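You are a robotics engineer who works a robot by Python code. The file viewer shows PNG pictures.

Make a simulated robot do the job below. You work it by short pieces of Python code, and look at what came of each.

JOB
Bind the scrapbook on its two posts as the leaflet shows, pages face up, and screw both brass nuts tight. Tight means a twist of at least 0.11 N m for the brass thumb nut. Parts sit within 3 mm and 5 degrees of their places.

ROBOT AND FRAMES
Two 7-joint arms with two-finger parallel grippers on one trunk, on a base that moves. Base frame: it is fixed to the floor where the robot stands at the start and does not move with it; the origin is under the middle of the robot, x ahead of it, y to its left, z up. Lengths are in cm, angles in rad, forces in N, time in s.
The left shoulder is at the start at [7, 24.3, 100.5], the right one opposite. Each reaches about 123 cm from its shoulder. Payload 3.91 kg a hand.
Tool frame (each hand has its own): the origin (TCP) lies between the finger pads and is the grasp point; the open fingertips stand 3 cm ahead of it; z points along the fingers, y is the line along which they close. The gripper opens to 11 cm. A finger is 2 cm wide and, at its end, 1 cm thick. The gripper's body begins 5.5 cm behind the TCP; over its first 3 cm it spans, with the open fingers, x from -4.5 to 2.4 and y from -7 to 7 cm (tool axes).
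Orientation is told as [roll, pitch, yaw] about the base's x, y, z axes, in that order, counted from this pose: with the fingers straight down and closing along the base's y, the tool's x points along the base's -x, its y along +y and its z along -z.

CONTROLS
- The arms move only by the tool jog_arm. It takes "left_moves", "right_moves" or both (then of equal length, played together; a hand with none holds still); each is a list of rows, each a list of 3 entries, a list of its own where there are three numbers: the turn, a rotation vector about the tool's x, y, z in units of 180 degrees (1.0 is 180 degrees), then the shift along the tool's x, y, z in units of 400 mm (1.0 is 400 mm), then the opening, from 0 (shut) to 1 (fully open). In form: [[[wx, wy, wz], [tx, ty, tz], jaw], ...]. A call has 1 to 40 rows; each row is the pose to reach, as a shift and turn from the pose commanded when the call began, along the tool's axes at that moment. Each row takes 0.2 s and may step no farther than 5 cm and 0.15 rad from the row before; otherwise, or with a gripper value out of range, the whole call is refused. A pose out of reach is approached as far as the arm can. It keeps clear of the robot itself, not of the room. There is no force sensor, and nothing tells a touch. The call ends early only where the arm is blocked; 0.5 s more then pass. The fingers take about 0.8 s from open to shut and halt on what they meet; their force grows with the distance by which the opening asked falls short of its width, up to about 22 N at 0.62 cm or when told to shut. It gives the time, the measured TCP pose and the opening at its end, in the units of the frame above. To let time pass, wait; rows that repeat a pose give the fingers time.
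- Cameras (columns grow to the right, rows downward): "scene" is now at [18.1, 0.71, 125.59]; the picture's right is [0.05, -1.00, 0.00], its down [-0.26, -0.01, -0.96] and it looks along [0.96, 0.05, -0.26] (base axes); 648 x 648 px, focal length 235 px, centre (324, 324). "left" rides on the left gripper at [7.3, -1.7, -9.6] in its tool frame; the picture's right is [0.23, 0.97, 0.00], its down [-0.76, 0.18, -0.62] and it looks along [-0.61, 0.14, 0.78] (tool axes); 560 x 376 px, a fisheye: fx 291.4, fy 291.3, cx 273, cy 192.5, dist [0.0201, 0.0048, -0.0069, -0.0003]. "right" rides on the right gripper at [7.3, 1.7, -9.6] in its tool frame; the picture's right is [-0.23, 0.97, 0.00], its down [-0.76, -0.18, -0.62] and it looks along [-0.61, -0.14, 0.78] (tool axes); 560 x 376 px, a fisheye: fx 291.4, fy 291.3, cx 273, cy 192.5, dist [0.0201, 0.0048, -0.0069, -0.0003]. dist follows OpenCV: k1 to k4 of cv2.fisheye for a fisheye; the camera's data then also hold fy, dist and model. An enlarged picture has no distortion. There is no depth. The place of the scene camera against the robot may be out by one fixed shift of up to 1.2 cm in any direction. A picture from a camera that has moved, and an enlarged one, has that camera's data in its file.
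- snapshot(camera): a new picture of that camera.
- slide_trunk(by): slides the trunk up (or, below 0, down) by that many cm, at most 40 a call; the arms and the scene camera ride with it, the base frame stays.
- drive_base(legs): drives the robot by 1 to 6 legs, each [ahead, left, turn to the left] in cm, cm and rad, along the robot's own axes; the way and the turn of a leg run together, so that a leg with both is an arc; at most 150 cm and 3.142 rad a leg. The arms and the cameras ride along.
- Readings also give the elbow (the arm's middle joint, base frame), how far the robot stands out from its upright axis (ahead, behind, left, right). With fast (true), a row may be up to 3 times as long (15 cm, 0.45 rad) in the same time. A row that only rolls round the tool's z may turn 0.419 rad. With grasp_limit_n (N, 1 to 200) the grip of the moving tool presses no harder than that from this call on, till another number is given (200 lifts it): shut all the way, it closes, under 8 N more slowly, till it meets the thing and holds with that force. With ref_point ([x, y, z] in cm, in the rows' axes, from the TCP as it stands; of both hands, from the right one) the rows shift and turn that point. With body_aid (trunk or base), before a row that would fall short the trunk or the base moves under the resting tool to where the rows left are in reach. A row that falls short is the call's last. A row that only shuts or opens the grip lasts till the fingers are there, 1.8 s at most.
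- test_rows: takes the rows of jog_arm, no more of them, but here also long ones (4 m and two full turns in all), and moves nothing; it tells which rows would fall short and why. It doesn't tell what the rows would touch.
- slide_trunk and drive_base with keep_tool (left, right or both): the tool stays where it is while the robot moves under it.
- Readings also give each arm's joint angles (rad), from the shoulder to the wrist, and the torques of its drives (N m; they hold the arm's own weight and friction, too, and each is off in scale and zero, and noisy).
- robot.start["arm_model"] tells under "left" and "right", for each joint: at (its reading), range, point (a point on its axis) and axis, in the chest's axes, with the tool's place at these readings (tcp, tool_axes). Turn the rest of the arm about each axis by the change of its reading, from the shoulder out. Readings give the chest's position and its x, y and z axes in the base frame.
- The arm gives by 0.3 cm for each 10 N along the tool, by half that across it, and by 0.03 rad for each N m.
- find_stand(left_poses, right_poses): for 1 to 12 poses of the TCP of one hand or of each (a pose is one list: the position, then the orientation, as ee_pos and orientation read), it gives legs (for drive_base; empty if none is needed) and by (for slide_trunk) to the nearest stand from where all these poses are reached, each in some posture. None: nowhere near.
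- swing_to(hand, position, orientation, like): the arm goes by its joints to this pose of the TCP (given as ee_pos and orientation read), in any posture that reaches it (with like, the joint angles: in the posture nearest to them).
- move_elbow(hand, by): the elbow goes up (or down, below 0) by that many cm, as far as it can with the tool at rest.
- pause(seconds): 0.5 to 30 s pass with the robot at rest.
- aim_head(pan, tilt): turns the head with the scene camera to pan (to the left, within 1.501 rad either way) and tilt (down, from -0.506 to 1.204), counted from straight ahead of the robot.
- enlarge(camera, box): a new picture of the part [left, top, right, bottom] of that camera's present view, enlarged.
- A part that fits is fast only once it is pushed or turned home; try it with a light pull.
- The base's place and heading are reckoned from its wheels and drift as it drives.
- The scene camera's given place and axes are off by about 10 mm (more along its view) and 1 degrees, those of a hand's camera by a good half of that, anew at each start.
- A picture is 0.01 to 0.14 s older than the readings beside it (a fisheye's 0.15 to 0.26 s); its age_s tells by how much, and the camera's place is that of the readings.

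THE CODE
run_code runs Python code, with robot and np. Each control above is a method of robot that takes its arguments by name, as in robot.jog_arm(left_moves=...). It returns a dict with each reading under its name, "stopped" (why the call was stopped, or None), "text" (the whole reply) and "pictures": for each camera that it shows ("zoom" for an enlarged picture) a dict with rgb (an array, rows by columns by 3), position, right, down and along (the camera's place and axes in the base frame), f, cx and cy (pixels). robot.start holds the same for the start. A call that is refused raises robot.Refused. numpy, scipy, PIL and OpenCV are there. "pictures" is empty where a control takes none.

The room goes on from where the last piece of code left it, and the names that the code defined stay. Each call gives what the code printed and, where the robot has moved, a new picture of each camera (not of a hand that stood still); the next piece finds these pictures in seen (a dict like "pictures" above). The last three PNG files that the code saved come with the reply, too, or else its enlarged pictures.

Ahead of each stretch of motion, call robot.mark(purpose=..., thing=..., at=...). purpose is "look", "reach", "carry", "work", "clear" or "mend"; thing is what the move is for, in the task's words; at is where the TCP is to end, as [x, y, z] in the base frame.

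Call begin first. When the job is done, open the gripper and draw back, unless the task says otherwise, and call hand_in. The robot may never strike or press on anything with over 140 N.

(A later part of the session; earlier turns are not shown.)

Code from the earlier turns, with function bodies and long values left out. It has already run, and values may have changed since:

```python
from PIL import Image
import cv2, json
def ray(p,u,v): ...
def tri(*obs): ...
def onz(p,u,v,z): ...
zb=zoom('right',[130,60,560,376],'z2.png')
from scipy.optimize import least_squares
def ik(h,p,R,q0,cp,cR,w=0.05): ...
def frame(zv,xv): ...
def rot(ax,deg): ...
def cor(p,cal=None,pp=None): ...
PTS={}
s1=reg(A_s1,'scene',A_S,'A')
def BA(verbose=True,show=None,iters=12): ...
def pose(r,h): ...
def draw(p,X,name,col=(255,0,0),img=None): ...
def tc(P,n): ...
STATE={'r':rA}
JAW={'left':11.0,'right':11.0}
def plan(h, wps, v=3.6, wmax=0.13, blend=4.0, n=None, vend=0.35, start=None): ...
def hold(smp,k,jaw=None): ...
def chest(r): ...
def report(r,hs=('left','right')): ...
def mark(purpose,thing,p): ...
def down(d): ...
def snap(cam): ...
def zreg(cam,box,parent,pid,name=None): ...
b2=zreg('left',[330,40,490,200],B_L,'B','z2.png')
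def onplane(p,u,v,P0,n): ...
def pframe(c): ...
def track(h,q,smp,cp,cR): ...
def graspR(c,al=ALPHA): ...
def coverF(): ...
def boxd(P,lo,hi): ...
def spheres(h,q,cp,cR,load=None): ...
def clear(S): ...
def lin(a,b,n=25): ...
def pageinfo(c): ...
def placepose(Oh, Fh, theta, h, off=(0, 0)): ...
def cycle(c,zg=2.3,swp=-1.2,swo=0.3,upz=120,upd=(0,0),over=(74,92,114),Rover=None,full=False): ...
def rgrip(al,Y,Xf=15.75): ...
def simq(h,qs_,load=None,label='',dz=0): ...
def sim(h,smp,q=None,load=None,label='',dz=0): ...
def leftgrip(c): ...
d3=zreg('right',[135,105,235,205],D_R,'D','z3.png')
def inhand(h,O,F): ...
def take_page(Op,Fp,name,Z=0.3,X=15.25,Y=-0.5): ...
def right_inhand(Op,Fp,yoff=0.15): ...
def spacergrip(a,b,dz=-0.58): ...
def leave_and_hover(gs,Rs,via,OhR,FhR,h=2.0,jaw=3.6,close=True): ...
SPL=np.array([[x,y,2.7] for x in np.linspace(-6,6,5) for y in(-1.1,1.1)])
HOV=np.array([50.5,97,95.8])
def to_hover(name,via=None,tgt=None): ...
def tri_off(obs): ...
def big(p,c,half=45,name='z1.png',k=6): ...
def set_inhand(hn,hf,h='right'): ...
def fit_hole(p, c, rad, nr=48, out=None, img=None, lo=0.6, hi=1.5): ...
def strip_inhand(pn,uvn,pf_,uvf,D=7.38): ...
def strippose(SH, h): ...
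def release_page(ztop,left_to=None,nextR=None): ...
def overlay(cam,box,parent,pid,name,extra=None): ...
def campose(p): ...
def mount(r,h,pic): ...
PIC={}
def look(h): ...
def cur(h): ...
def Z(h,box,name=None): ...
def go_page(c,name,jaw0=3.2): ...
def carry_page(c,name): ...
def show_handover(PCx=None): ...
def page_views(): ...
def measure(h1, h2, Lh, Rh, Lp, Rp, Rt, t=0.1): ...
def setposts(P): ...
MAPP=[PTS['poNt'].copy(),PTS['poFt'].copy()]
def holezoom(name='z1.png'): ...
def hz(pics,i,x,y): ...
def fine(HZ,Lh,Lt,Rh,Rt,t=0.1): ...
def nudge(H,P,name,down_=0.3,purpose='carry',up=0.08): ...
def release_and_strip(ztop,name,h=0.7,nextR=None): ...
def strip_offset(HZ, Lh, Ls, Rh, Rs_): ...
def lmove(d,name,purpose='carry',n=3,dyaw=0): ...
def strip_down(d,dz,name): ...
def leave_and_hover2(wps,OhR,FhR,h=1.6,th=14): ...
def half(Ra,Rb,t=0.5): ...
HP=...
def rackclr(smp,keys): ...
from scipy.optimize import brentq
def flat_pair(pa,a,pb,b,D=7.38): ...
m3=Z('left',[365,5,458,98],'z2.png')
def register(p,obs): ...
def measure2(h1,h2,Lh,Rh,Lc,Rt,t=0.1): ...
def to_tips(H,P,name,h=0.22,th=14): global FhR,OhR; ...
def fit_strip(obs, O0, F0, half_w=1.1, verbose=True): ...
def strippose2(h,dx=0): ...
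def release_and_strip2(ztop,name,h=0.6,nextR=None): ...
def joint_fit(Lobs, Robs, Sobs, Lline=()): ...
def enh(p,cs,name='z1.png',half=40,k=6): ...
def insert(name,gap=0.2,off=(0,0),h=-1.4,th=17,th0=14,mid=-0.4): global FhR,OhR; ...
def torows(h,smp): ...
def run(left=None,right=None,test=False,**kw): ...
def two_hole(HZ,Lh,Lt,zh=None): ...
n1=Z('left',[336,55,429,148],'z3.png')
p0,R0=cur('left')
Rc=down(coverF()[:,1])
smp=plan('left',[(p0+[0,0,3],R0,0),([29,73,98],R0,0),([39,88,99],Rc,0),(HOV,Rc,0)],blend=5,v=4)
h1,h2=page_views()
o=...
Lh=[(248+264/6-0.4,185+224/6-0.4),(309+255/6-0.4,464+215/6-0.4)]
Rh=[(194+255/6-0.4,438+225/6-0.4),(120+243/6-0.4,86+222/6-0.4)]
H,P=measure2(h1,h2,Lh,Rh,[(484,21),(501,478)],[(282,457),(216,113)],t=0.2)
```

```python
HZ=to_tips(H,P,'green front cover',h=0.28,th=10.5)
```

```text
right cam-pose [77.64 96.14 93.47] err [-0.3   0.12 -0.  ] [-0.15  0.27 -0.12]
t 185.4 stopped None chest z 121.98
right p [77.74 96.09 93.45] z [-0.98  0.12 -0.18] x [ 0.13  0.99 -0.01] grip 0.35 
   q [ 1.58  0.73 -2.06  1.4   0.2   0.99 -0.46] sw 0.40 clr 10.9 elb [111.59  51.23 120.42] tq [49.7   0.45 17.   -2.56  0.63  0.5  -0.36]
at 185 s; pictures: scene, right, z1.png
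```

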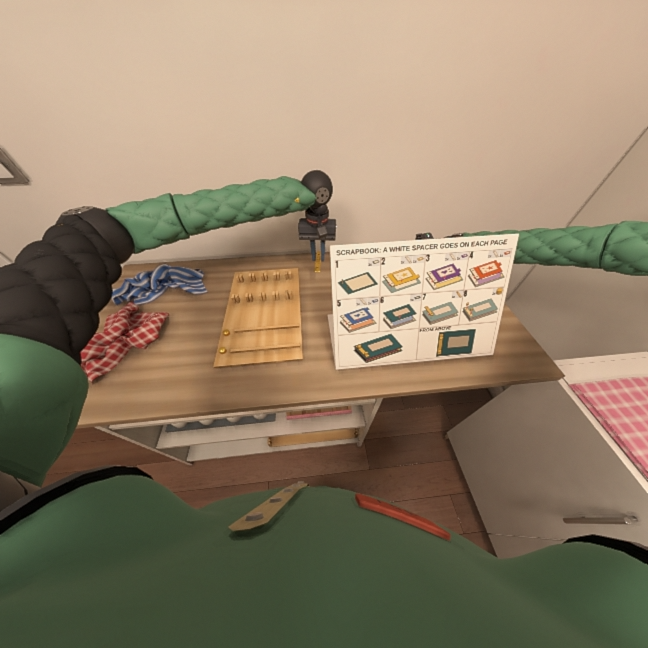

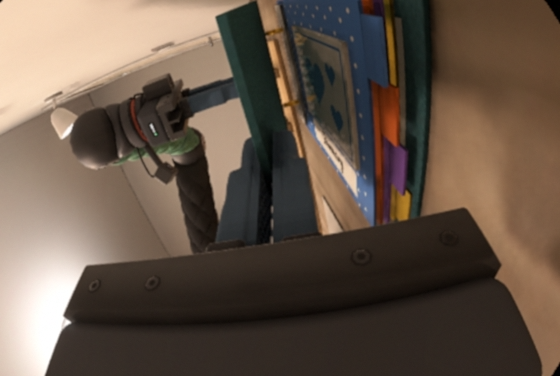

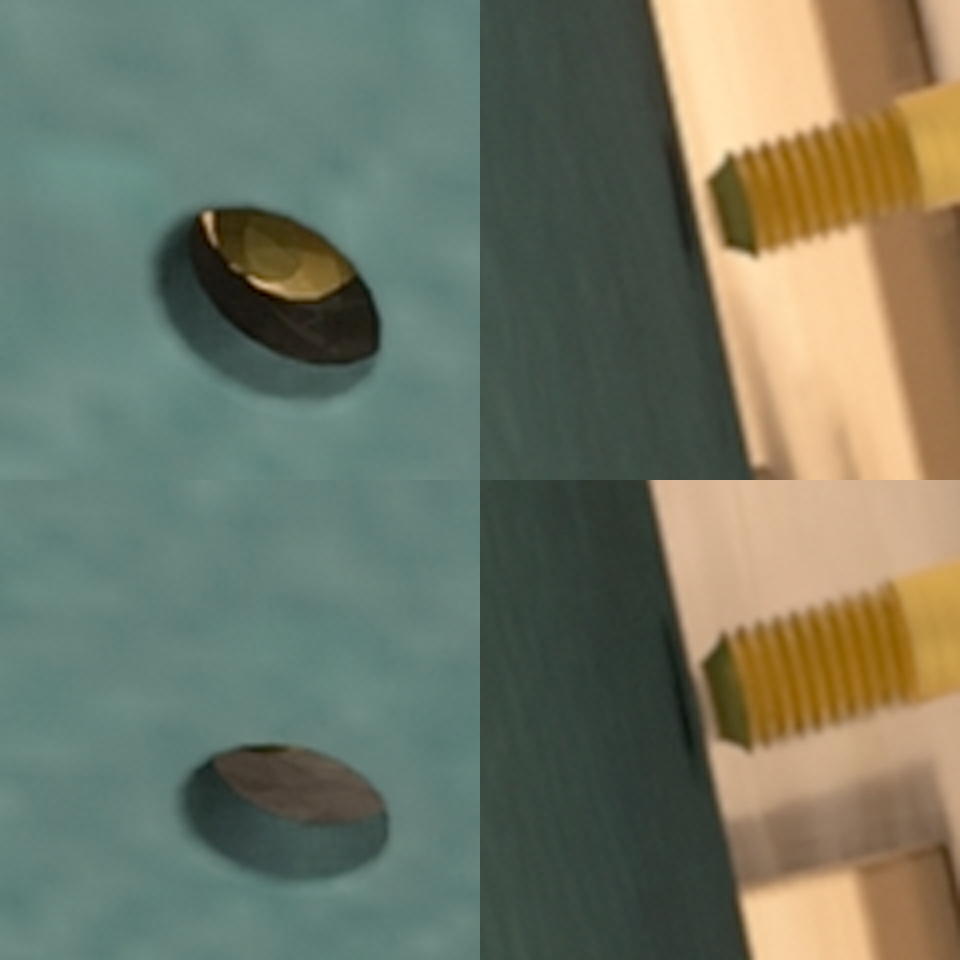

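```python
H,P=fine(HZ,[(286,287),(299,786)],[(258,245),(264,724)],[(682,208),(682,697)],[(715,210),(710,697)],t=0.2)
```

```text
hole [60.55 95.07 90.36] [0.04 0.04] tip [60.79 95.06 90.04] [0.05 0.05] offset XYZ [-0.24 -0.02  0.31]
hole [ 61.57 102.4   90.33] [0.04 0.04] tip [ 61.81 102.36  90.04] [0.04 0.04] offset XYZ [-0.25  0.01  0.29]
at 185 s; pictures: none, as the robot has not moved
```

```python
p,R=cur('right');d=(P[0]+P[1]-H[0]-H[1])/2;d[2]=0
mark('carry','green front cover',p+d-[0,0,0.15]);r=run(right=[(p+d*0.6,R,0),(p+d-[0,0,0.05],R,0),(p+d-[0,0,0.15],R,0)]);HZ=holezoom()
```

```text
right cam-pose [77.83 95.92 93.27] err [-0.06 -0.19 -0.05] [-0.05  0.08  0.07]
t 186.3 stopped None chest z 121.98
right p [78.04 96.03 93.09] z [-0.98  0.12 -0.18] x [ 0.13  0.99 -0.01] grip 0.35 
   q [ 1.57  0.73 -2.06  1.39  0.2   0.99 -0.47] sw 0.40 clr 11.0 elb [111.66  51.13 120.25] tq [49.37  0.29 18.28 -3.55  0.87  0.73 -0.39]
at 186 s; pictures: scene, z1.png
```

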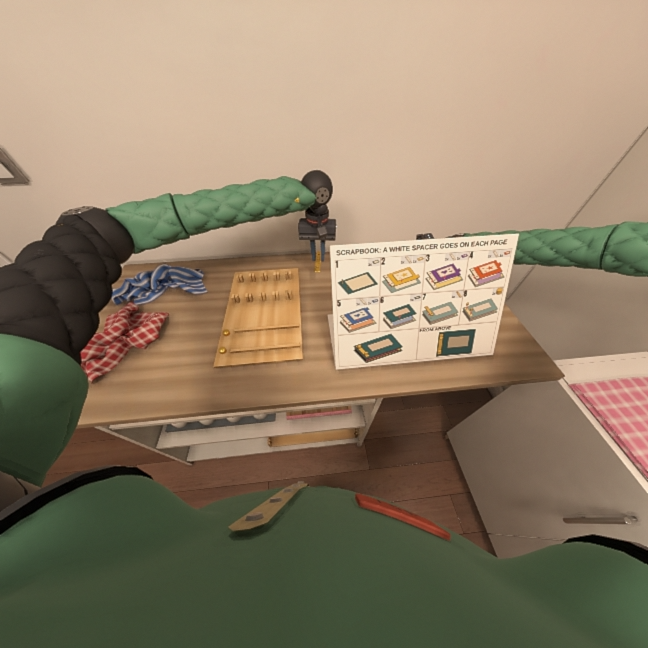

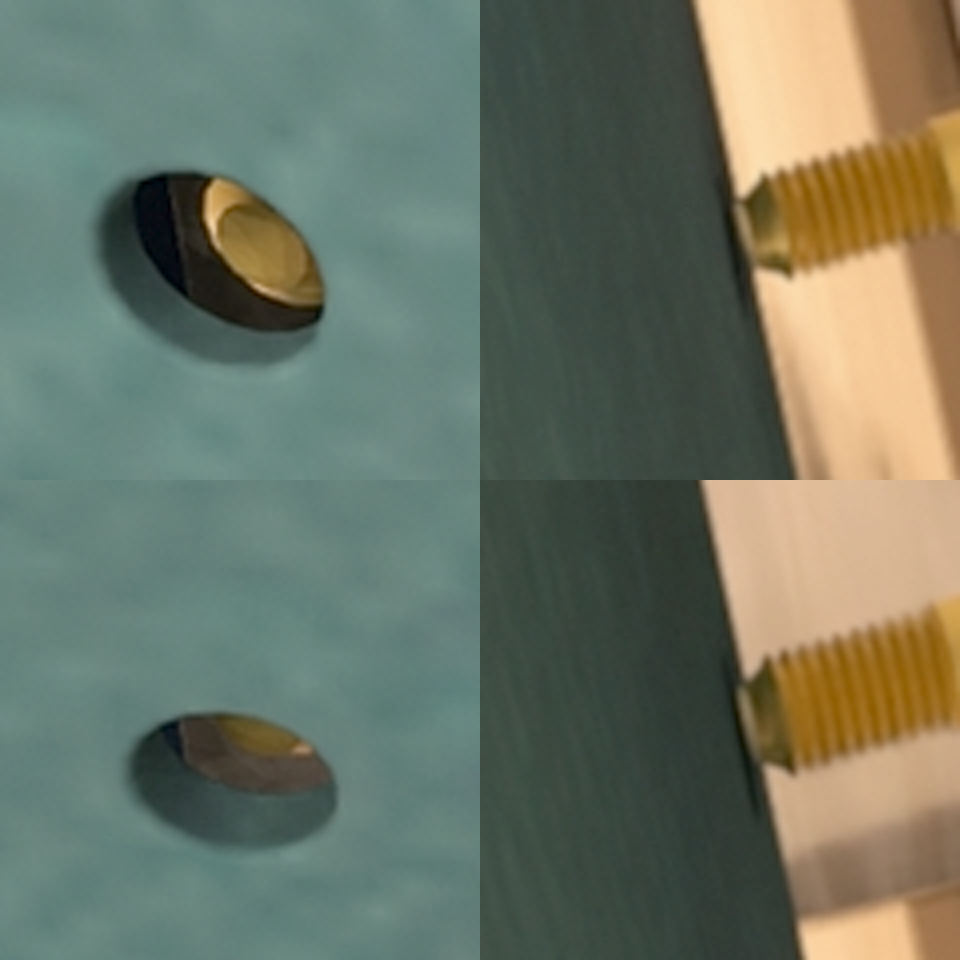

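```python
H,P=fine(HZ,[(229,252),(247,754)],[(262,248),(262,724)],[(735,252),(742,735)],[(743,232),(748,718)],t=0.2)
```

```text
hole [60.81 94.95 90.2 ] [0.02 0.02] tip [60.84 95.02 89.95] [0.02 0.02] offset XYZ [-0.02 -0.07  0.25]
hole [ 61.78 102.26  90.2 ] [0.04 0.04] tip [ 61.84 102.31  89.96] [0.04 0.04] offset XYZ [-0.06 -0.06  0.24]
at 186 s; pictures: none, as the robot has not moved
```

```python
j1=insert('green front cover',gap=0.245,off=(-0.04,-0.06),h=-0.75,th=11.5,mid=-0.35)
k1=Z('left',[262,22,355,115],'z2.png');k2=Z('left',[225,152,318,245],'z3.png')
```

```text
right cam-pose [77.84 96.12 92.8 ] err [0.04 0.14 0.15] [-0.   -0.04 -0.01]
t 187.4 stopped None chest z 121.99
right p [78.02 96.08 92.69] z [-0.97  0.13 -0.2 ] x [ 0.13  0.99 -0.  ] grip 0.35 
   q [ 1.58  0.73 -2.07  1.39  0.18  0.98 -0.46] sw 0.41 clr 11.0 elb [111.53  51.27 120.42] tq [48.57 -0.01 17.41 -2.32  0.71  0.52 -0.42]
at 187 s; pictures: scene, right, z1.png, z2.png, z3.png
```

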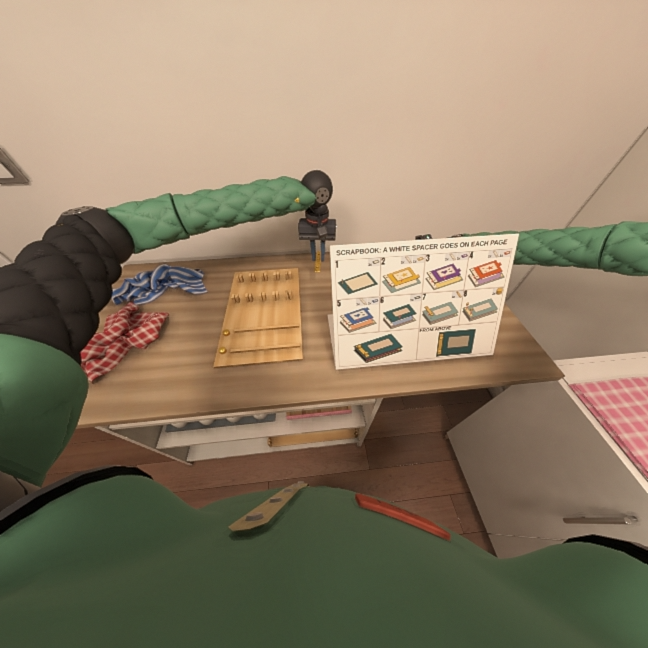

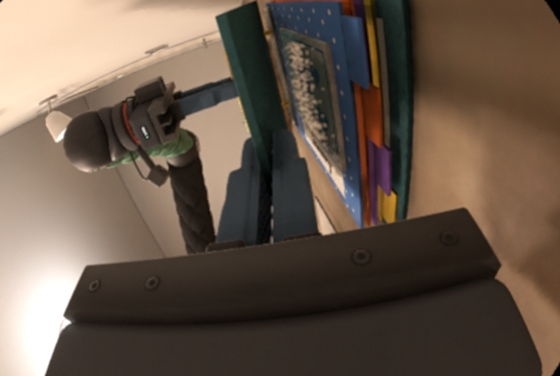

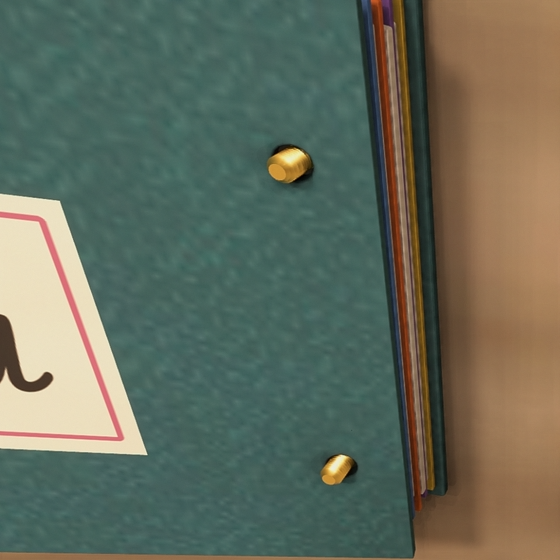

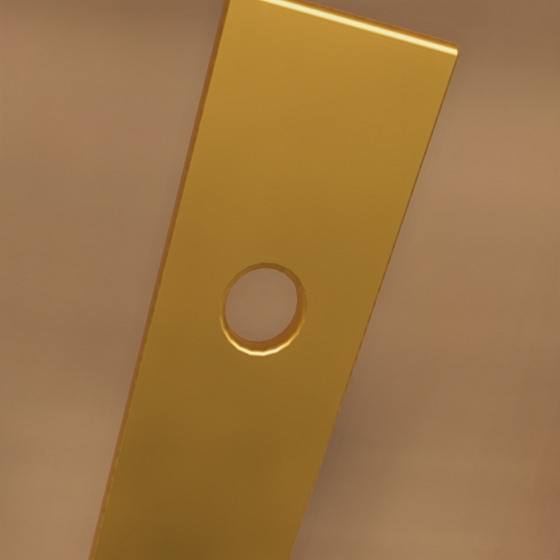

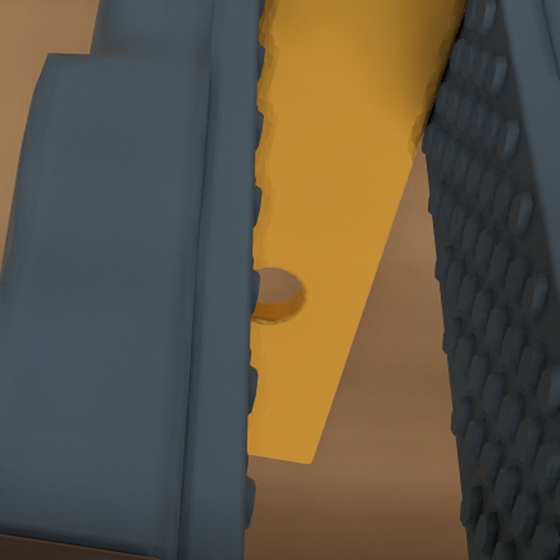

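```python
SH=strip_inhand(k1,(261.5,304),k2,(270,285.5));print(SH)
setposts(MAPP);Fc=coverF();MID=(PTS['poNt']+PTS['poFt'])/2
t_=np.radians(22);RP=frame(-Fc[:,0]*np.cos(t_)-np.array([0,0,np.sin(t_)]),[0,0,1])
def presspose(zc): return np.r_[(MID+Fc[:,0]*11.5+Fc[:,1]*0.5)[:2],zc]-RP@[-1,0,3]
p,R=cur('right');X=Fc[:,0]
nextR=[(p+X*6+[0,0,4.5],R,4.3),(p+X*2+[0,0,5],half(R,RP,0.85),3.0),(presspose(91.0),RP,3.0)]
ps,Rs=strippose(SH,0.6);sR=release_page(88.55,nextR=nextR);p0,R0=cur('left')
sL=[(p0,R0,0)]*9+plan('left',[(ps+[-2,0,1.5],Rs,0),(ps,Rs,0)],v=2.2)
sim('right',sR);sim('left',sL,load=SPL)
HPR=HP*[1,-1,1];Ob=np.r_[MID[:2],0]
print([round(float(boxd((p_+np.vstack([HPR,[[x,s*(j/2+1),3] for x in(-1,1) for s in(-1,1)]])@R_.T-Ob)@Fc,[-1.3,-6.9,86],[17.9,6.9,89]).min()),1) for p_,R_,j in sR])
```

```text
[array([ 4.59, -0.04,  2.81]), array([-2.79, -0.03,  2.81])]
opening 4.437197900357352
 right 23 [leaf,wall,shelf,rack,table] [ 4.8   6.7  11.79 31.46  1.14]   sw 0.20 lim 0.48 q [ 1.46  0.73 -1.81  1.4  -0.27  0.89 -1.69]
 left 17 [leaf,wall,shelf,rack,table] [14.3   6.43 73.24  2.97  4.06] load [24.48  5.77 85.4   8.18  4.86] sw -0.11 lim 0.42 q [ 1.4   0.4  -1.49  1.43 -1.73  1.56 -2.05]
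[1.6, 0.0, 0.0, 0.0, 0.2, 1.7, 2.2, 4.2, 5.1, 5.0, 4.9, 4.9, 5.0, 5.1, 5.2, 5.4, 5.7, 6.0, 6.0, 4.7, 3.3, 2.4, 2.0]
at 187 s; pictures: none, as the robot has not moved
```

```python
mark('clear','green front cover',sR[-1][0]);r=run(sL,sR);HZ=holezoom()
```

```text
left cam-pose [61.42 99.62 93.21] err [-0.03  0.08 -0.25] [-0.17 -0.24  0.4 ]
right cam-pose [75.12 97.11 92.92] err [-0.08 -0.08 -0.13] [ 0.19  0.08 -0.12]
t 193.1 stopped None chest z 122.25
left p [61.26 99.45 93.27] z [ 0. -0. -1.] x [-0.14 -0.99  0.  ] grip 1.72 
   q [ 1.4   0.42 -1.49  1.47 -1.73  1.56 -2.02] sw -0.11 clr 20.9 elb [ 14.93  79.39 113.97] tq [41.78 -5.29 25.08 -5.79  0.12 -0.43  0.33]
right p [75.29 97.22 92.8 ] z [-0.92  0.13 -0.38] x [-0.37  0.05  0.93] grip 2.96 
   q [ 1.46  0.74 -1.81  1.43 -0.28  0.87 -1.68] sw 0.19 clr 9.3 elb [111.97  50.48 116.67] tq [48.34  2.93 18.53 -1.39  0.62  0.22 -0.44]
at 193 s; pictures: scene, right, left, z1.png
```

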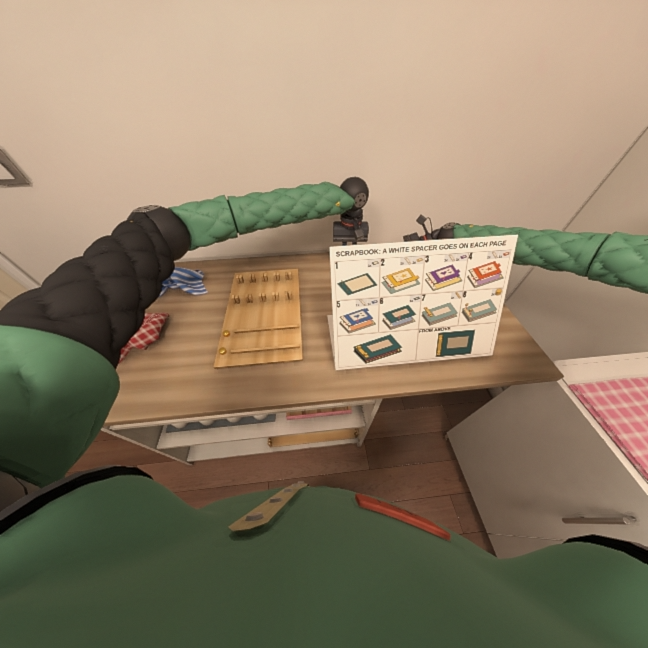

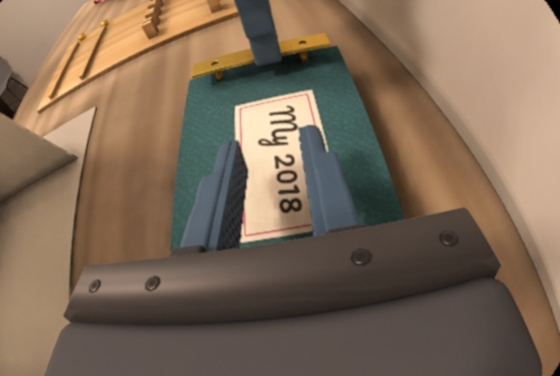

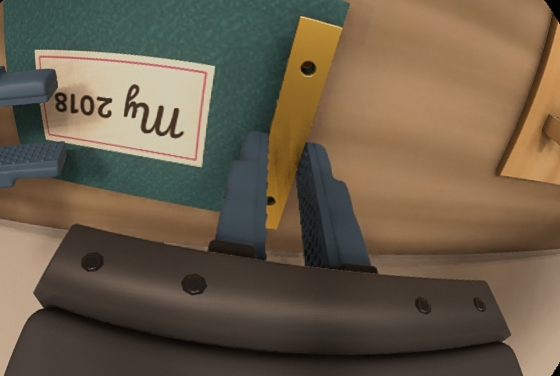

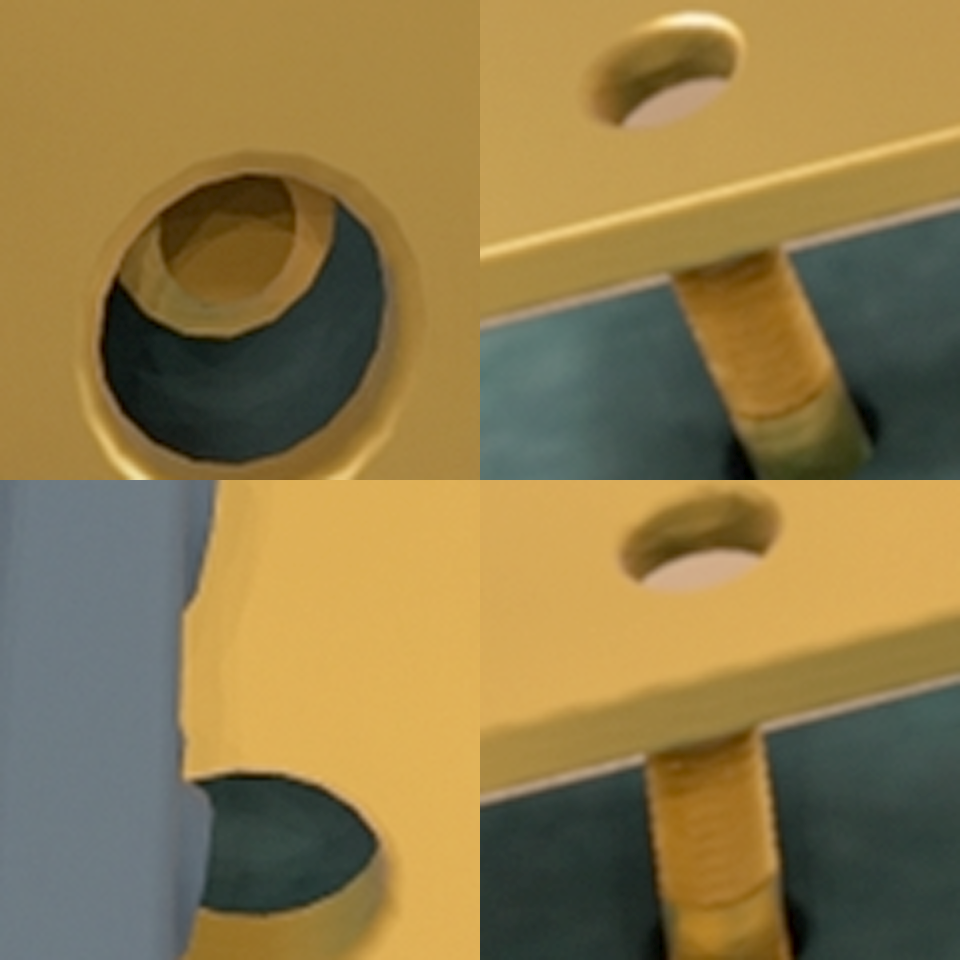

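```python
hN=tri((cor(HZ[0]),*hz(HZ,0,244,319)[1:]),(cor(HZ[1]),*hz(HZ,1,675,103)[1:]));hF=tri((cor(HZ[2]),*hz(HZ,2,256,843)[1:]),(cor(HZ[3]),*hz(HZ,3,701,570)[1:]))
tN_=tri_off([(*hz(HZ,0,228,232),np.zeros(3)),(*hz(HZ,1,783,383),np.array([0,0,-1.0]))]);print(hN,hF,tN_,Fc.T@(tN_[0]-hN[0]))
o,dr=ray(cor(HZ[3]),*hz(HZ,3,720,880)[1:]);tF_=o+dr*(tN_[0][2]-1.0-o[2])/dr[2];o,dr=ray(cor(HZ[1]),*hz(HZ,1,783,383)[1:]);tN2=o+dr*(tN_[0][2]-1.0-o[2])/dr[2]
print('post dir',tF_-tN2,'hole dir',hF[0]-hN[0])
```

```text
(array([60.89, 95.02, 90.7 ]), array([0.03, 0.03])) (array([ 61.82, 102.24,  90.64]), array([0.06, 0.06])) (array([60.9 , 94.95, 90.37]), array([0.04, 0.04])) [ 0.02 -0.07 -0.33]
post dir [1.   7.22 0.  ] hole dir [ 0.93  7.22 -0.06]
at 193 s; pictures: none, as the robot has not moved
```

```python
p,R=cur('left');piv=p+R@SH[0];Ry=rot([0,0,1],-0.45);p1=piv+Ry@(p-piv)+Fc@[0.02,-0.07,0];R1=Ry@R
smp=[(p1,R1,0)]+plan('left',[(p1-[0,0,1.15],R1,0)],start=(p1,R1),v=0.45,vend=0.25);mark('carry','brass bar',smp[-1][0]);r=run(left=smp)
a=Z('left',[215,30,385,230],'z1.png');b=Z('right',[185,0,340,110],'z2.png')
```

```text
left cam-pose [61.48 99.59 92.26] err [0.01 0.05 0.2 ] [-0.    0.07 -0.05]
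t 194.2 stopped None chest z 122.25
left p [61.38 99.37 92.21] z [ 0. -0. -1.] x [-0.14 -0.99  0.  ] grip 1.72 
   q [ 1.39  0.41 -1.5   1.46 -1.74  1.55 -2.03] sw -0.11 clr 20.7 elb [ 15.09  79.34 113.53] tq [40.93 -3.97 25.6  -4.65 -0.05 -0.57  0.19]
at 194 s; pictures: scene, left, z1.png, z2.png
```

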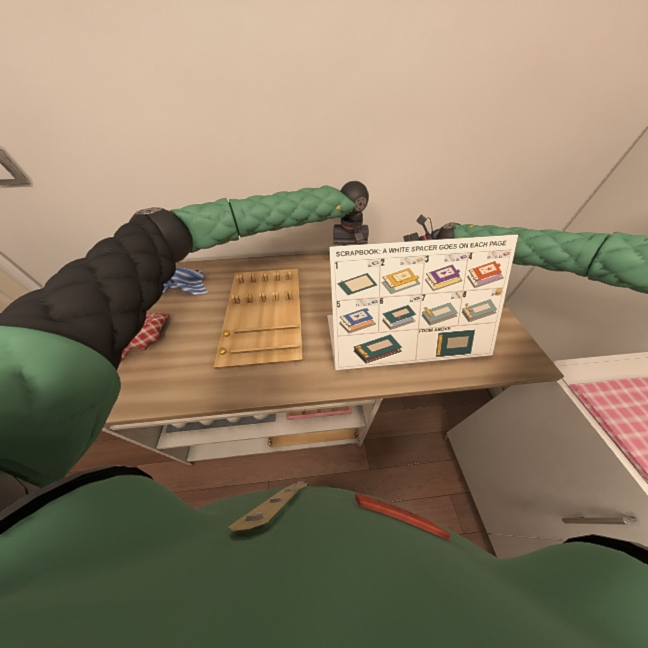

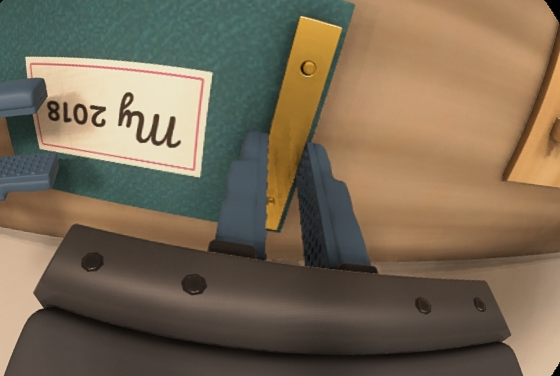

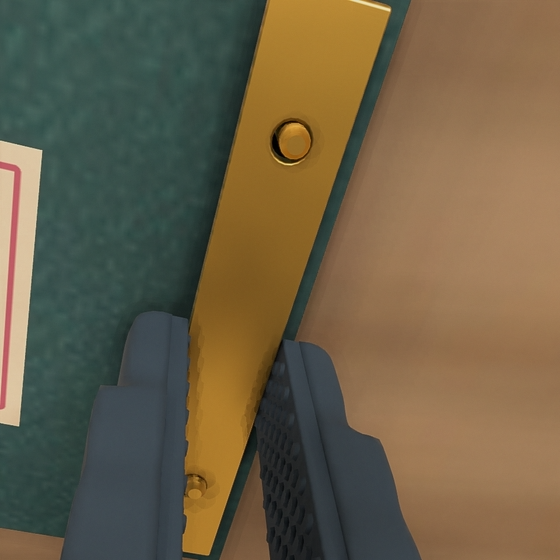

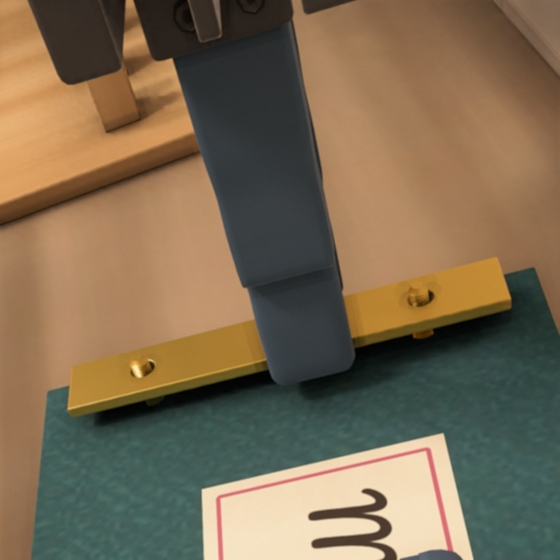

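```python
print('near top',tri((cor(n1),272,338),(cor(b2),254,319),(cor(s1),119,543),(cor(d3),297,160)));print('far top',tri((cor(m3),245,362),(cor(b2),135,500),(cor(s1),132,448),(cor(d3),402,137)))
def nutmodel(c,zb,h=1.1,r=1.0,ht=1.35,rt=0.62):
    a=np.linspace(0,2*np.pi,12,endpoint=False);return np.vstack([np.c_[c[0]+rr*np.cos(a),c[1]+rr*np.sin(a),np.full(12,zb+hh)] for rr,hh in((r,0),(r,h),(rt,ht))])
# fit rings on n1
rings={'top':[(287,272),(318,281),(337,303),(333,338),(204,352),(212,324),(231,299),(258,279)],'sh':[(289,235),(328,244),(357,270),(364,306),(351,348),(322,385),(282,411),(240,421),(202,412),(174,385),(168,347),(177,309),(203,272),(244,245)],'bot':[(250,199),(208,209),(172,238),(147,275),(139,314),(146,346),(292,210)]}
def f(x):
    o=[]
    for k,(z_,r_) in dict(top=(x[2],x[3]),sh=(x[4],x[5]),bot=(zb,x[5])).items():
        o+=[np.linalg.norm(onz(cor(n1),u,v,z_)[:2]-x[:2])-r_ for u,v in rings[k]]
    return o
zb=86.9;s=least_squares(f,[22.7,66,88.3,0.6,88,1.0]);print(s.x,np.abs(s.fun).max());NUT=s.x
for c_ in([22.7,66.2],[22.6,72.6]):
    for z_ in(90.2,94,98):
        q,e=ik('left',np.r_[c_,z_],down([0,1,0]),np.array([1.24,1.22,-1.51,2.4,-1.84,1.48,-1.75]),*chest(STATE['r']));print(c_,z_,q,round(e,2))
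```

```text
near top (array([22.5 , 66.49, 87.97]), array([0.23, 0.07, 0.16, 0.02]))
far top (array([22.48, 72.42, 87.89]), array([0.13, 0.09, 0.08, 0.09]))
[22.34 66.43 88.13  0.6  87.95  0.89] 0.018597301697420687
[22.7, 66.2] 90.2 [ 1.21  1.33 -1.53  2.46 -1.87  1.44 -1.79] 0.0
[22.7, 66.2] 94 [ 1.26  1.35 -1.49  2.48 -1.79  1.49 -1.79] 0.0
[22.7, 66.2] 98 [ 1.32  1.35 -1.44  2.5  -1.7   1.54 -1.79] 0.0
[22.6, 72.6] 90.2 [ 1.24  1.29 -1.51  2.33 -1.82  1.44 -1.88] 0.0
[22.6, 72.6] 94 [ 1.28  1.3  -1.47  2.35 -1.76  1.49 -1.88] 0.0
[22.6, 72.6] 98 [ 1.33  1.3  -1.43  2.36 -1.68  1.55 -1.88] 0.0
at 194 s; pictures: none, as the robot has not moved
```

```python
NUTS={'far':np.array([22.48,72.42]),'near':np.array([22.45,66.45])}
def yawR(deg): return frame([0,0,-1],[np.cos(np.radians(deg)),np.sin(np.radians(deg)),0])  # tool x at this azimuth from +u
p0,R0=cur('left');p1=p0-[0,0,0.42]
sL=[(p0-[0,0,0.25],R0,0),(p1,R0,0),(p1,R0,2.8)];JAW['left']=2.8
gN=np.r_[NUTS['far'],86.9+0.3+3]
sL+=plan('left',[(p1+[0,0,3.5],R0,2.8),([50,94,98],yawR(-70),3.2),([27,79,98],yawR(15),3.2),(gN+[0,0,4.5],yawR(35),3.2),(gN+[0,0,2.2],yawR(35),3.2)],start=(p1,R0),v=4,wmax=0.145,blend=3)
pr,Rr=cur('right');sR=[(pr,Rr,3.0)]*2+plan('right',[(presspose(88.87+0.3),RP,3.0),(presspose(88.87-0.25),RP,3.0)],v=0.8,vend=0.12,blend=0.1)
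print(len(sL),len(sR));sim('left',sL);sim('right',sR);tq0=np.array(STATE['r']['right_joint torques'])
mark('reach','brass nut',gN);r=run(sL,sR);print(np.array(r['right_joint torques'])-tq0)
a=Z('left',[230,90,350,210],'z1.png');b=Z('right',[185,0,340,110],'z2.png')
```

```text
24 7
 left 24 [leaf,wall,shelf,rack,table] [10.16  6.33 73.13 -2.5   2.44]   sw 0.01 lim 0.16 q [ 1.19  1.3  -1.42  2.35 -1.79  1.49  0.3 ]
 right 7 [leaf,wall,shelf,rack,table] [ 4.87  7.86 18.23 31.43  2.52]   sw 0.20 lim 0.76 q [ 1.42  0.71 -1.8   1.38 -0.28  0.89 -1.71]
left cam-pose [22.31 72.13 92.33] err [-0.17 -0.29 -0.07] [-0.03 -0.1  -0.02]
right cam-pose [75.04 97.17 90.76] err [-0.16 -0.02  0.09] [0.12 0.04 0.36]
t 200.1 stopped None chest z 122.3
left p [22.65 72.25 92.45] z [-0. -0. -1.] x [ 0.82  0.57 -0.  ] grip 3.21 
   q [ 1.19  1.29 -1.4   2.36 -1.79  1.5   0.31] sw -0.00 clr 29.7 elb [-24.07  53.5  116.05] tq [18.65  3.62 19.55 -4.13  0.04 -0.51  0.32]
right p [75.24 97.23 90.76] z [-0.92  0.12 -0.37] x [-0.37  0.05  0.93] grip 2.96 
   q [ 1.44  0.72 -1.82  1.39 -0.26  0.89 -1.73] sw 0.21 clr 9.2 elb [110.86  50.86 115.94] tq [46.62  2.95 16.31 -0.87  0.18  0.09 -0.41]
[-2.21 -0.31 -2.28 -0.61 -0.33 -0.07 -0.02]
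at 200 s; pictures: scene, right, left, z1.png, z2.png
```

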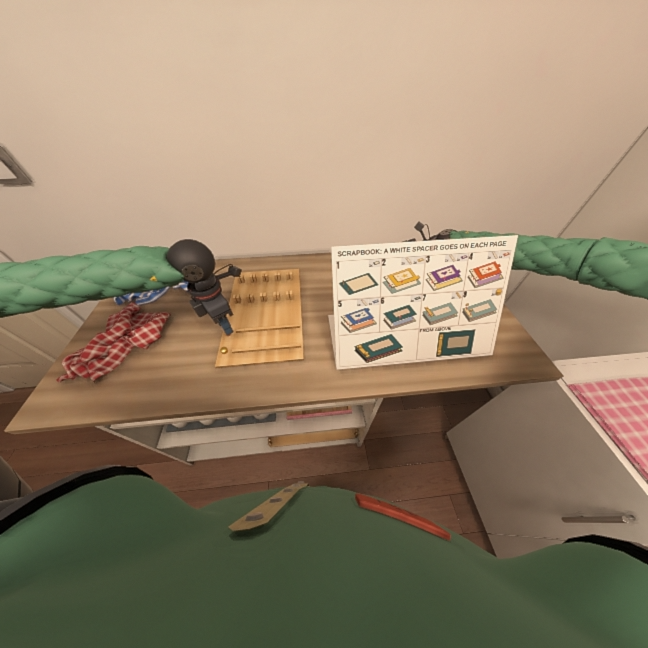

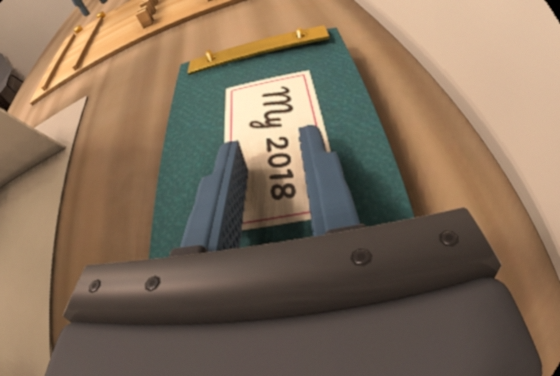

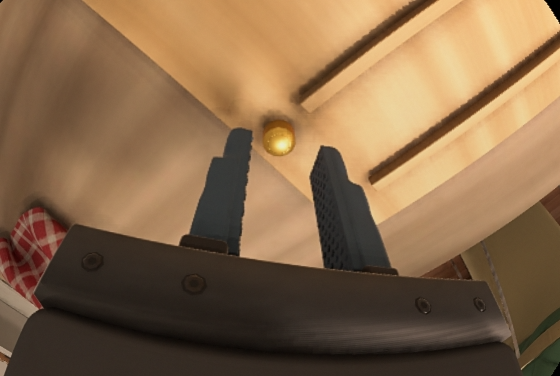

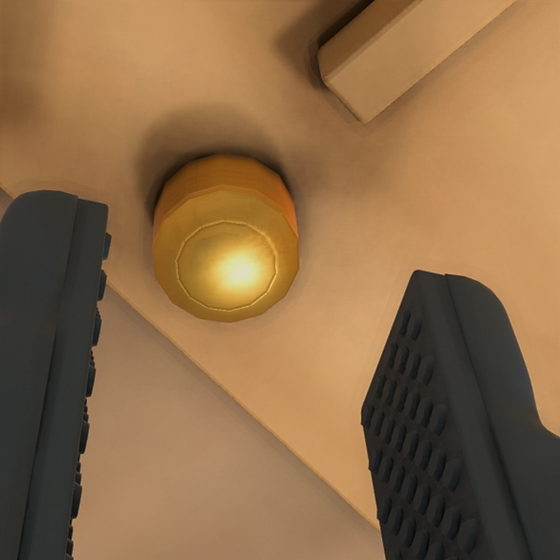

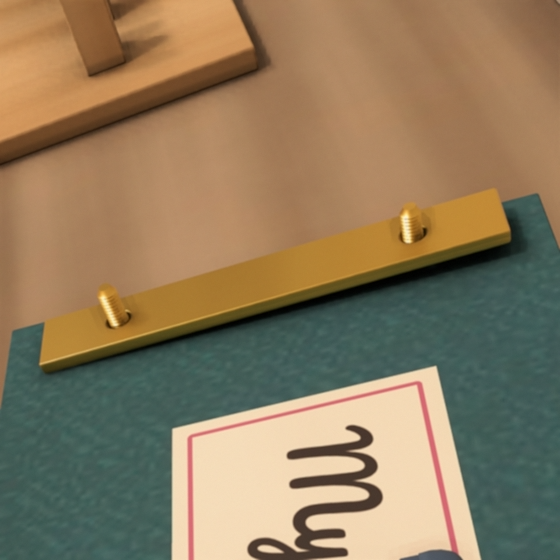

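```python
c1_=Z('right',[170,15,263,108],'z2.png');c2_=Z('right',[255,0,348,93],'z3.png')
def fit_nut(p,ring,r=0.6,z0=88.1):
    f=lambda x:[np.linalg.norm(onz(cor(p),u,v,x[2])[:2]-x[:2])-r for u,v in ring]
    c=onz(cor(p),*np.mean(ring,0),z0);s=least_squares(f,c);return s.x
print('top centre',[onz(cor(a),226.5,265.5,z_) for z_ in(88.0,88.13)],'dia',np.linalg.norm(onz(cor(a),176,268,88.13)-onz(cor(a),277,263,88.13)),np.linalg.norm(onz(cor(a),153,258,87.95)-onz(cor(a),300,256,87.95)),cur('left')[0])
print(tri((cor(a),226.5,265.5),(cor(m3),245,362)))
for k,(uv1,uv2) in dict(near=((106,290),(118,320)),far=((408,207),(412,237))).items():
    P_=PTS['po'+k[0].upper()+'t'];print(k,[onplane(cor(b),*uv,P_,Fc[:,0]) for uv in(uv1,uv2)])
```

```text
top centre [array([22.15, 72.16, 88.  ]), array([22.2 , 72.21, 88.13])] dia 1.21381159838882 1.78006703815554 [22.31 72.13 92.33]
(array([22.33, 72.26, 88.12]), array([0.14, 0.14]))
near [array([60.83, 94.89, 89.95]), array([60.83, 94.86, 89.17])]
far [array([ 61.85, 102.12,  90.05]), array([ 61.85, 102.12,  89.35])]
at 200 s; pictures: z2.png, z3.png
```

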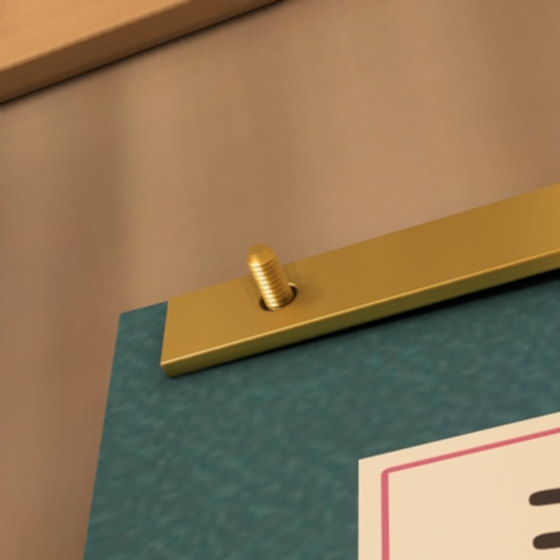

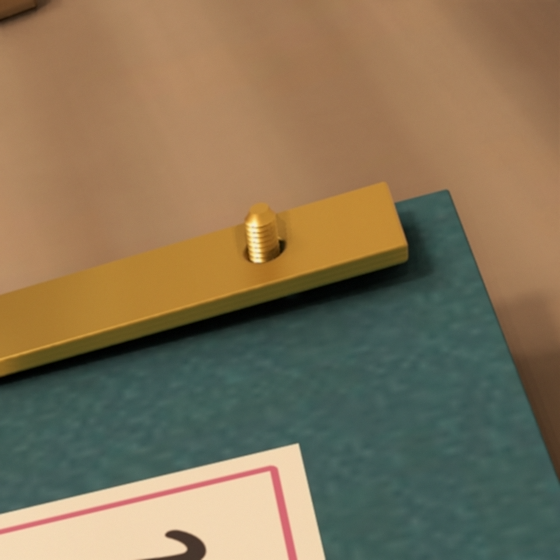

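```python
p0,R0=cur('left');gN=np.r_[22.2,72.21,90.15];mark('reach','brass nut',gN)
r=run(left=hold(plan('left',[(gN+[0,0,1.0],R0,3.0),(gN,R0,2.8)],v=1.2,vend=0.25,blend=0.5),1,jaw=0.0))
a=Z('left',[238,105,331,198],'z1.png')
```

```text
left cam-pose [22.16 72.29 90.34] err [-0.04  0.08  0.19] [ 0.37 -0.09 -0.08]
t 201.7 stopped None chest z 122.3
left p [22.38 72.51 90.27] z [ 0.    0.01 -1.  ] x [0.82 0.57 0.01] grip 1.68 
   q [ 1.16  1.29 -1.42  2.35 -1.84  1.47  0.31] sw 0.01 clr 29.9 elb [-24.08  53.32 115.42] tq [15.87  6.32 21.63 -4.69  0.2  -0.48  0.12]
at 202 s; pictures: scene, left, z1.png
```

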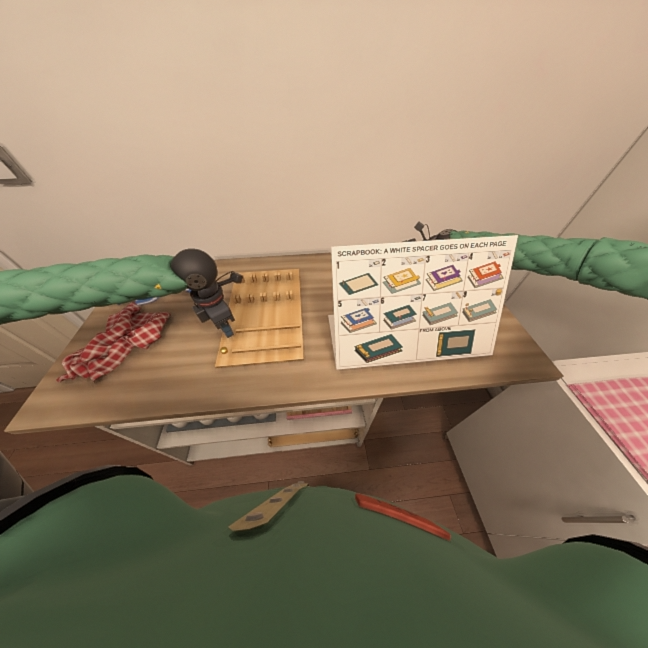

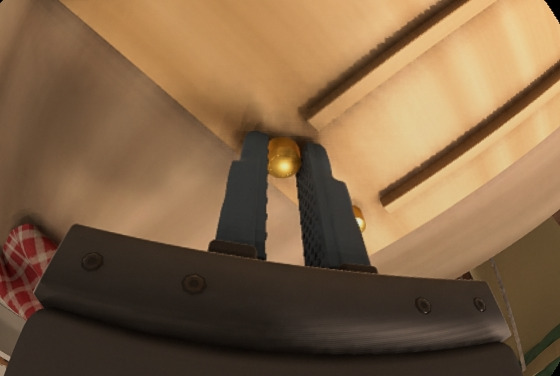

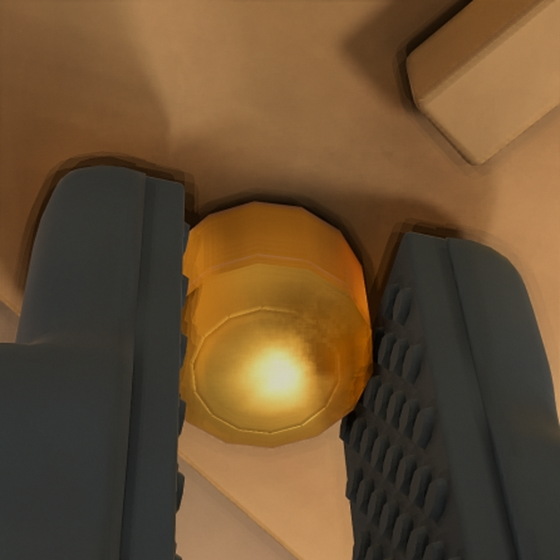

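```python
def nut_inhand(a,c,e1,e2):
    p,R=cur('left');g=lambda z0,uv:R.T@(onplane(cor(a),*uv,p+R[:,2]*z0,R[:,2])-p)
    z0=brentq(lambda z0:np.linalg.norm(g(z0,e1)-g(z0,e2))-1.21,0,5);print('by size',g(z0,c),'by height',g(p[2]-88.13,c));return g((z0+p[2]-88.13)/2,c)
NH=nut_inhand(a,(267,370),(194,368),(340,370));print(NH)
def nutpose(post,gap,az):
    R=yawR(az);return post+[0,0,gap+1.22]-R@NH,R
tg,Rt=nutpose(PTS['poNt'],0.55,172);p0,R0=cur('left')
sL=plan('left',[(p0+[0,0,3],R0,0),([28,80,97],yawR(70),0),([42,91,97.5],yawR(125),0),(tg+[-1,0,2],Rt,0),(tg,Rt,0)],v=3.6,wmax=0.14,blend=3)
pr,Rr=cur('right');sR=[(pr-[0,0,0.08],Rr,3.0),(pr-[0,0,0.16],Rr,3.0)]
sim('left',sL);mark('carry','brass nut',tg);r=run(sL,sR);print(np.array(r['right_joint torques'])-tq0)
a=Z('left',[190,60,380,250],'z1.png');b=Z('right',[160,0,260,100],'z2.png')
```

```text
by size [-0.14  0.03  2.28] by height [-0.09  0.01  2.21]
[-0.11  0.02  2.24]
 left 22 [leaf,wall,shelf,rack,table] [12.08  9.15 71.64 -2.5   2.18]   sw -0.27 lim 0.17 q [ 1.27  0.42 -1.32  1.55 -1.85  1.69  2.72]
left cam-pose [61.15 95.07 93.67] err [ 0.42  0.09 -0.41] [-0.18  0.61 -0.21]
right cam-pose [75.17 97.08 90.78] err [ 0.13 -0.08  0.19] [0.05 0.34 0.02]
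t 207.3 stopped None chest z 122.21
left p [61.02 95.32 93.77] z [-0.01 -0.   -1.  ] x [-0.99  0.14  0.01] grip 1.68 
   q [ 1.29  0.43 -1.34  1.58 -1.84  1.68  2.74] sw -0.26 clr 17.8 elb [ 13.84  78.11 109.09] tq [39.92 -3.82 23.92 -4.5   0.03 -0.44  0.32]
right p [75.42 97.26 90.76] z [-0.92  0.13 -0.37] x [-0.37  0.05  0.93] grip 2.96 
   q [ 1.44  0.73 -1.82  1.4  -0.26  0.88 -1.73] sw 0.21 clr 9.7 elb [111.43  50.82 115.62] tq [42.29  2.28 13.23 -1.44 -0.75  0.   -0.45]
[-6.54 -0.98 -5.36 -1.18 -1.26 -0.16 -0.06]
at 207 s; pictures: scene, left, z1.png, z2.png
```

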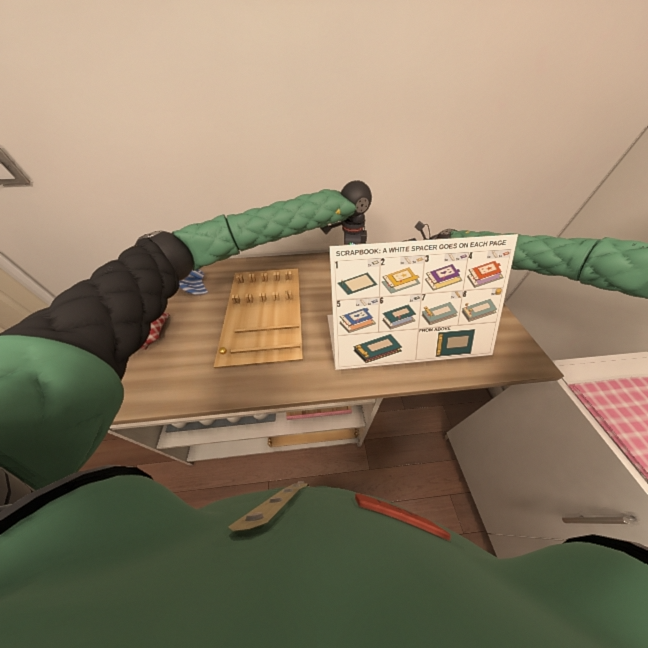

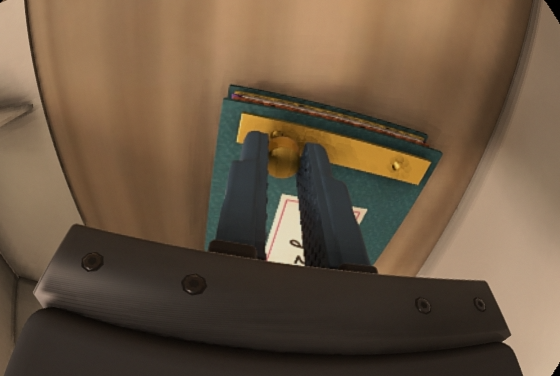

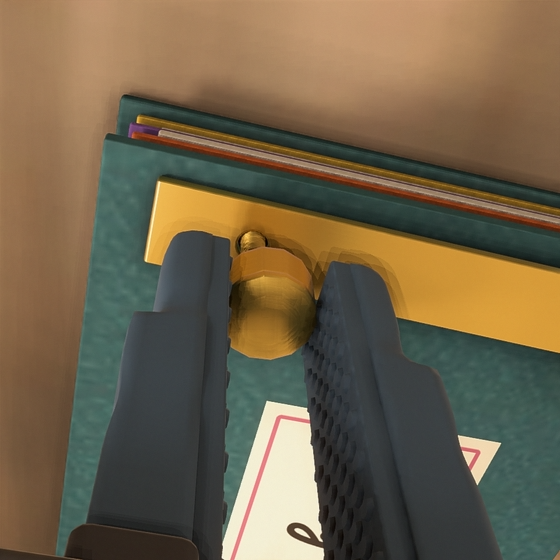

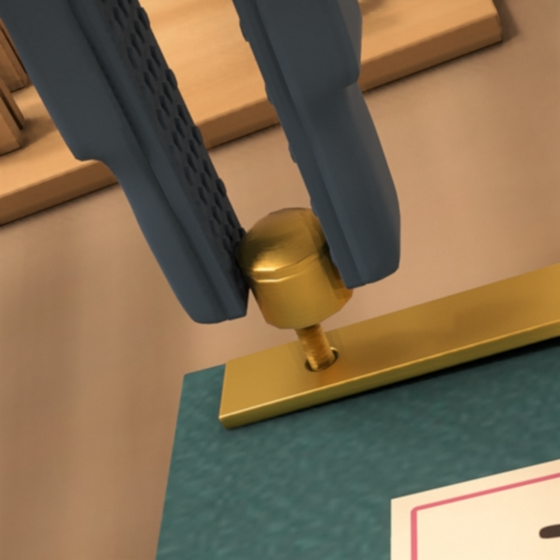

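```python
a=Z('left',[238,105,331,198],'z1.png');b=Z('right',[165,2,258,95],'z2.png');c=Z('left',[355,110,448,203],'z3.png')
```

```text
at 207 s; pictures: z1.png, z2.png, z3.png
```

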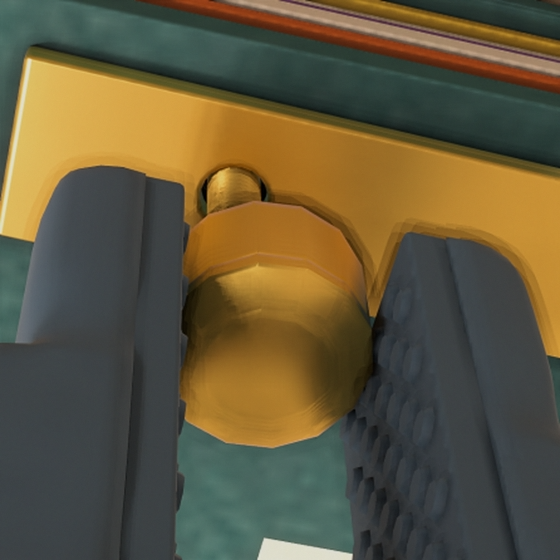

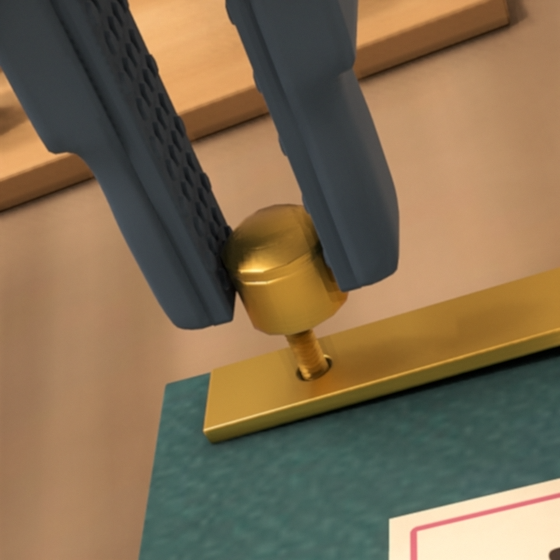

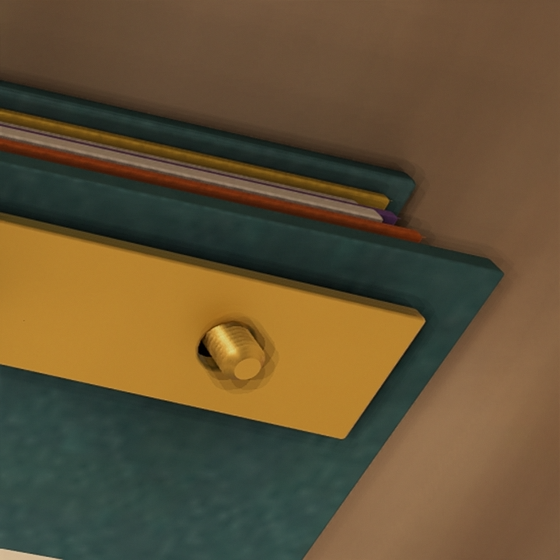

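```python
a=Z('left',[228,95,341,208],'z1.png');b=Z('right',[165,2,258,95],'z2.png')
Image.fromarray(np.vstack([PIC['left']['rgb'],PIC['right']['rgb']])).save('z3.png')
print(cur('left'))
```

```text
(array([61.15, 95.07, 93.67]), array([[-0.99,  0.14, -0.01],
       [ 0.14,  0.99, -0.  ],
       [ 0.01, -0.  , -1.  ]]))
at 207 s; pictures: z1.png, z2.png, z3.png
```

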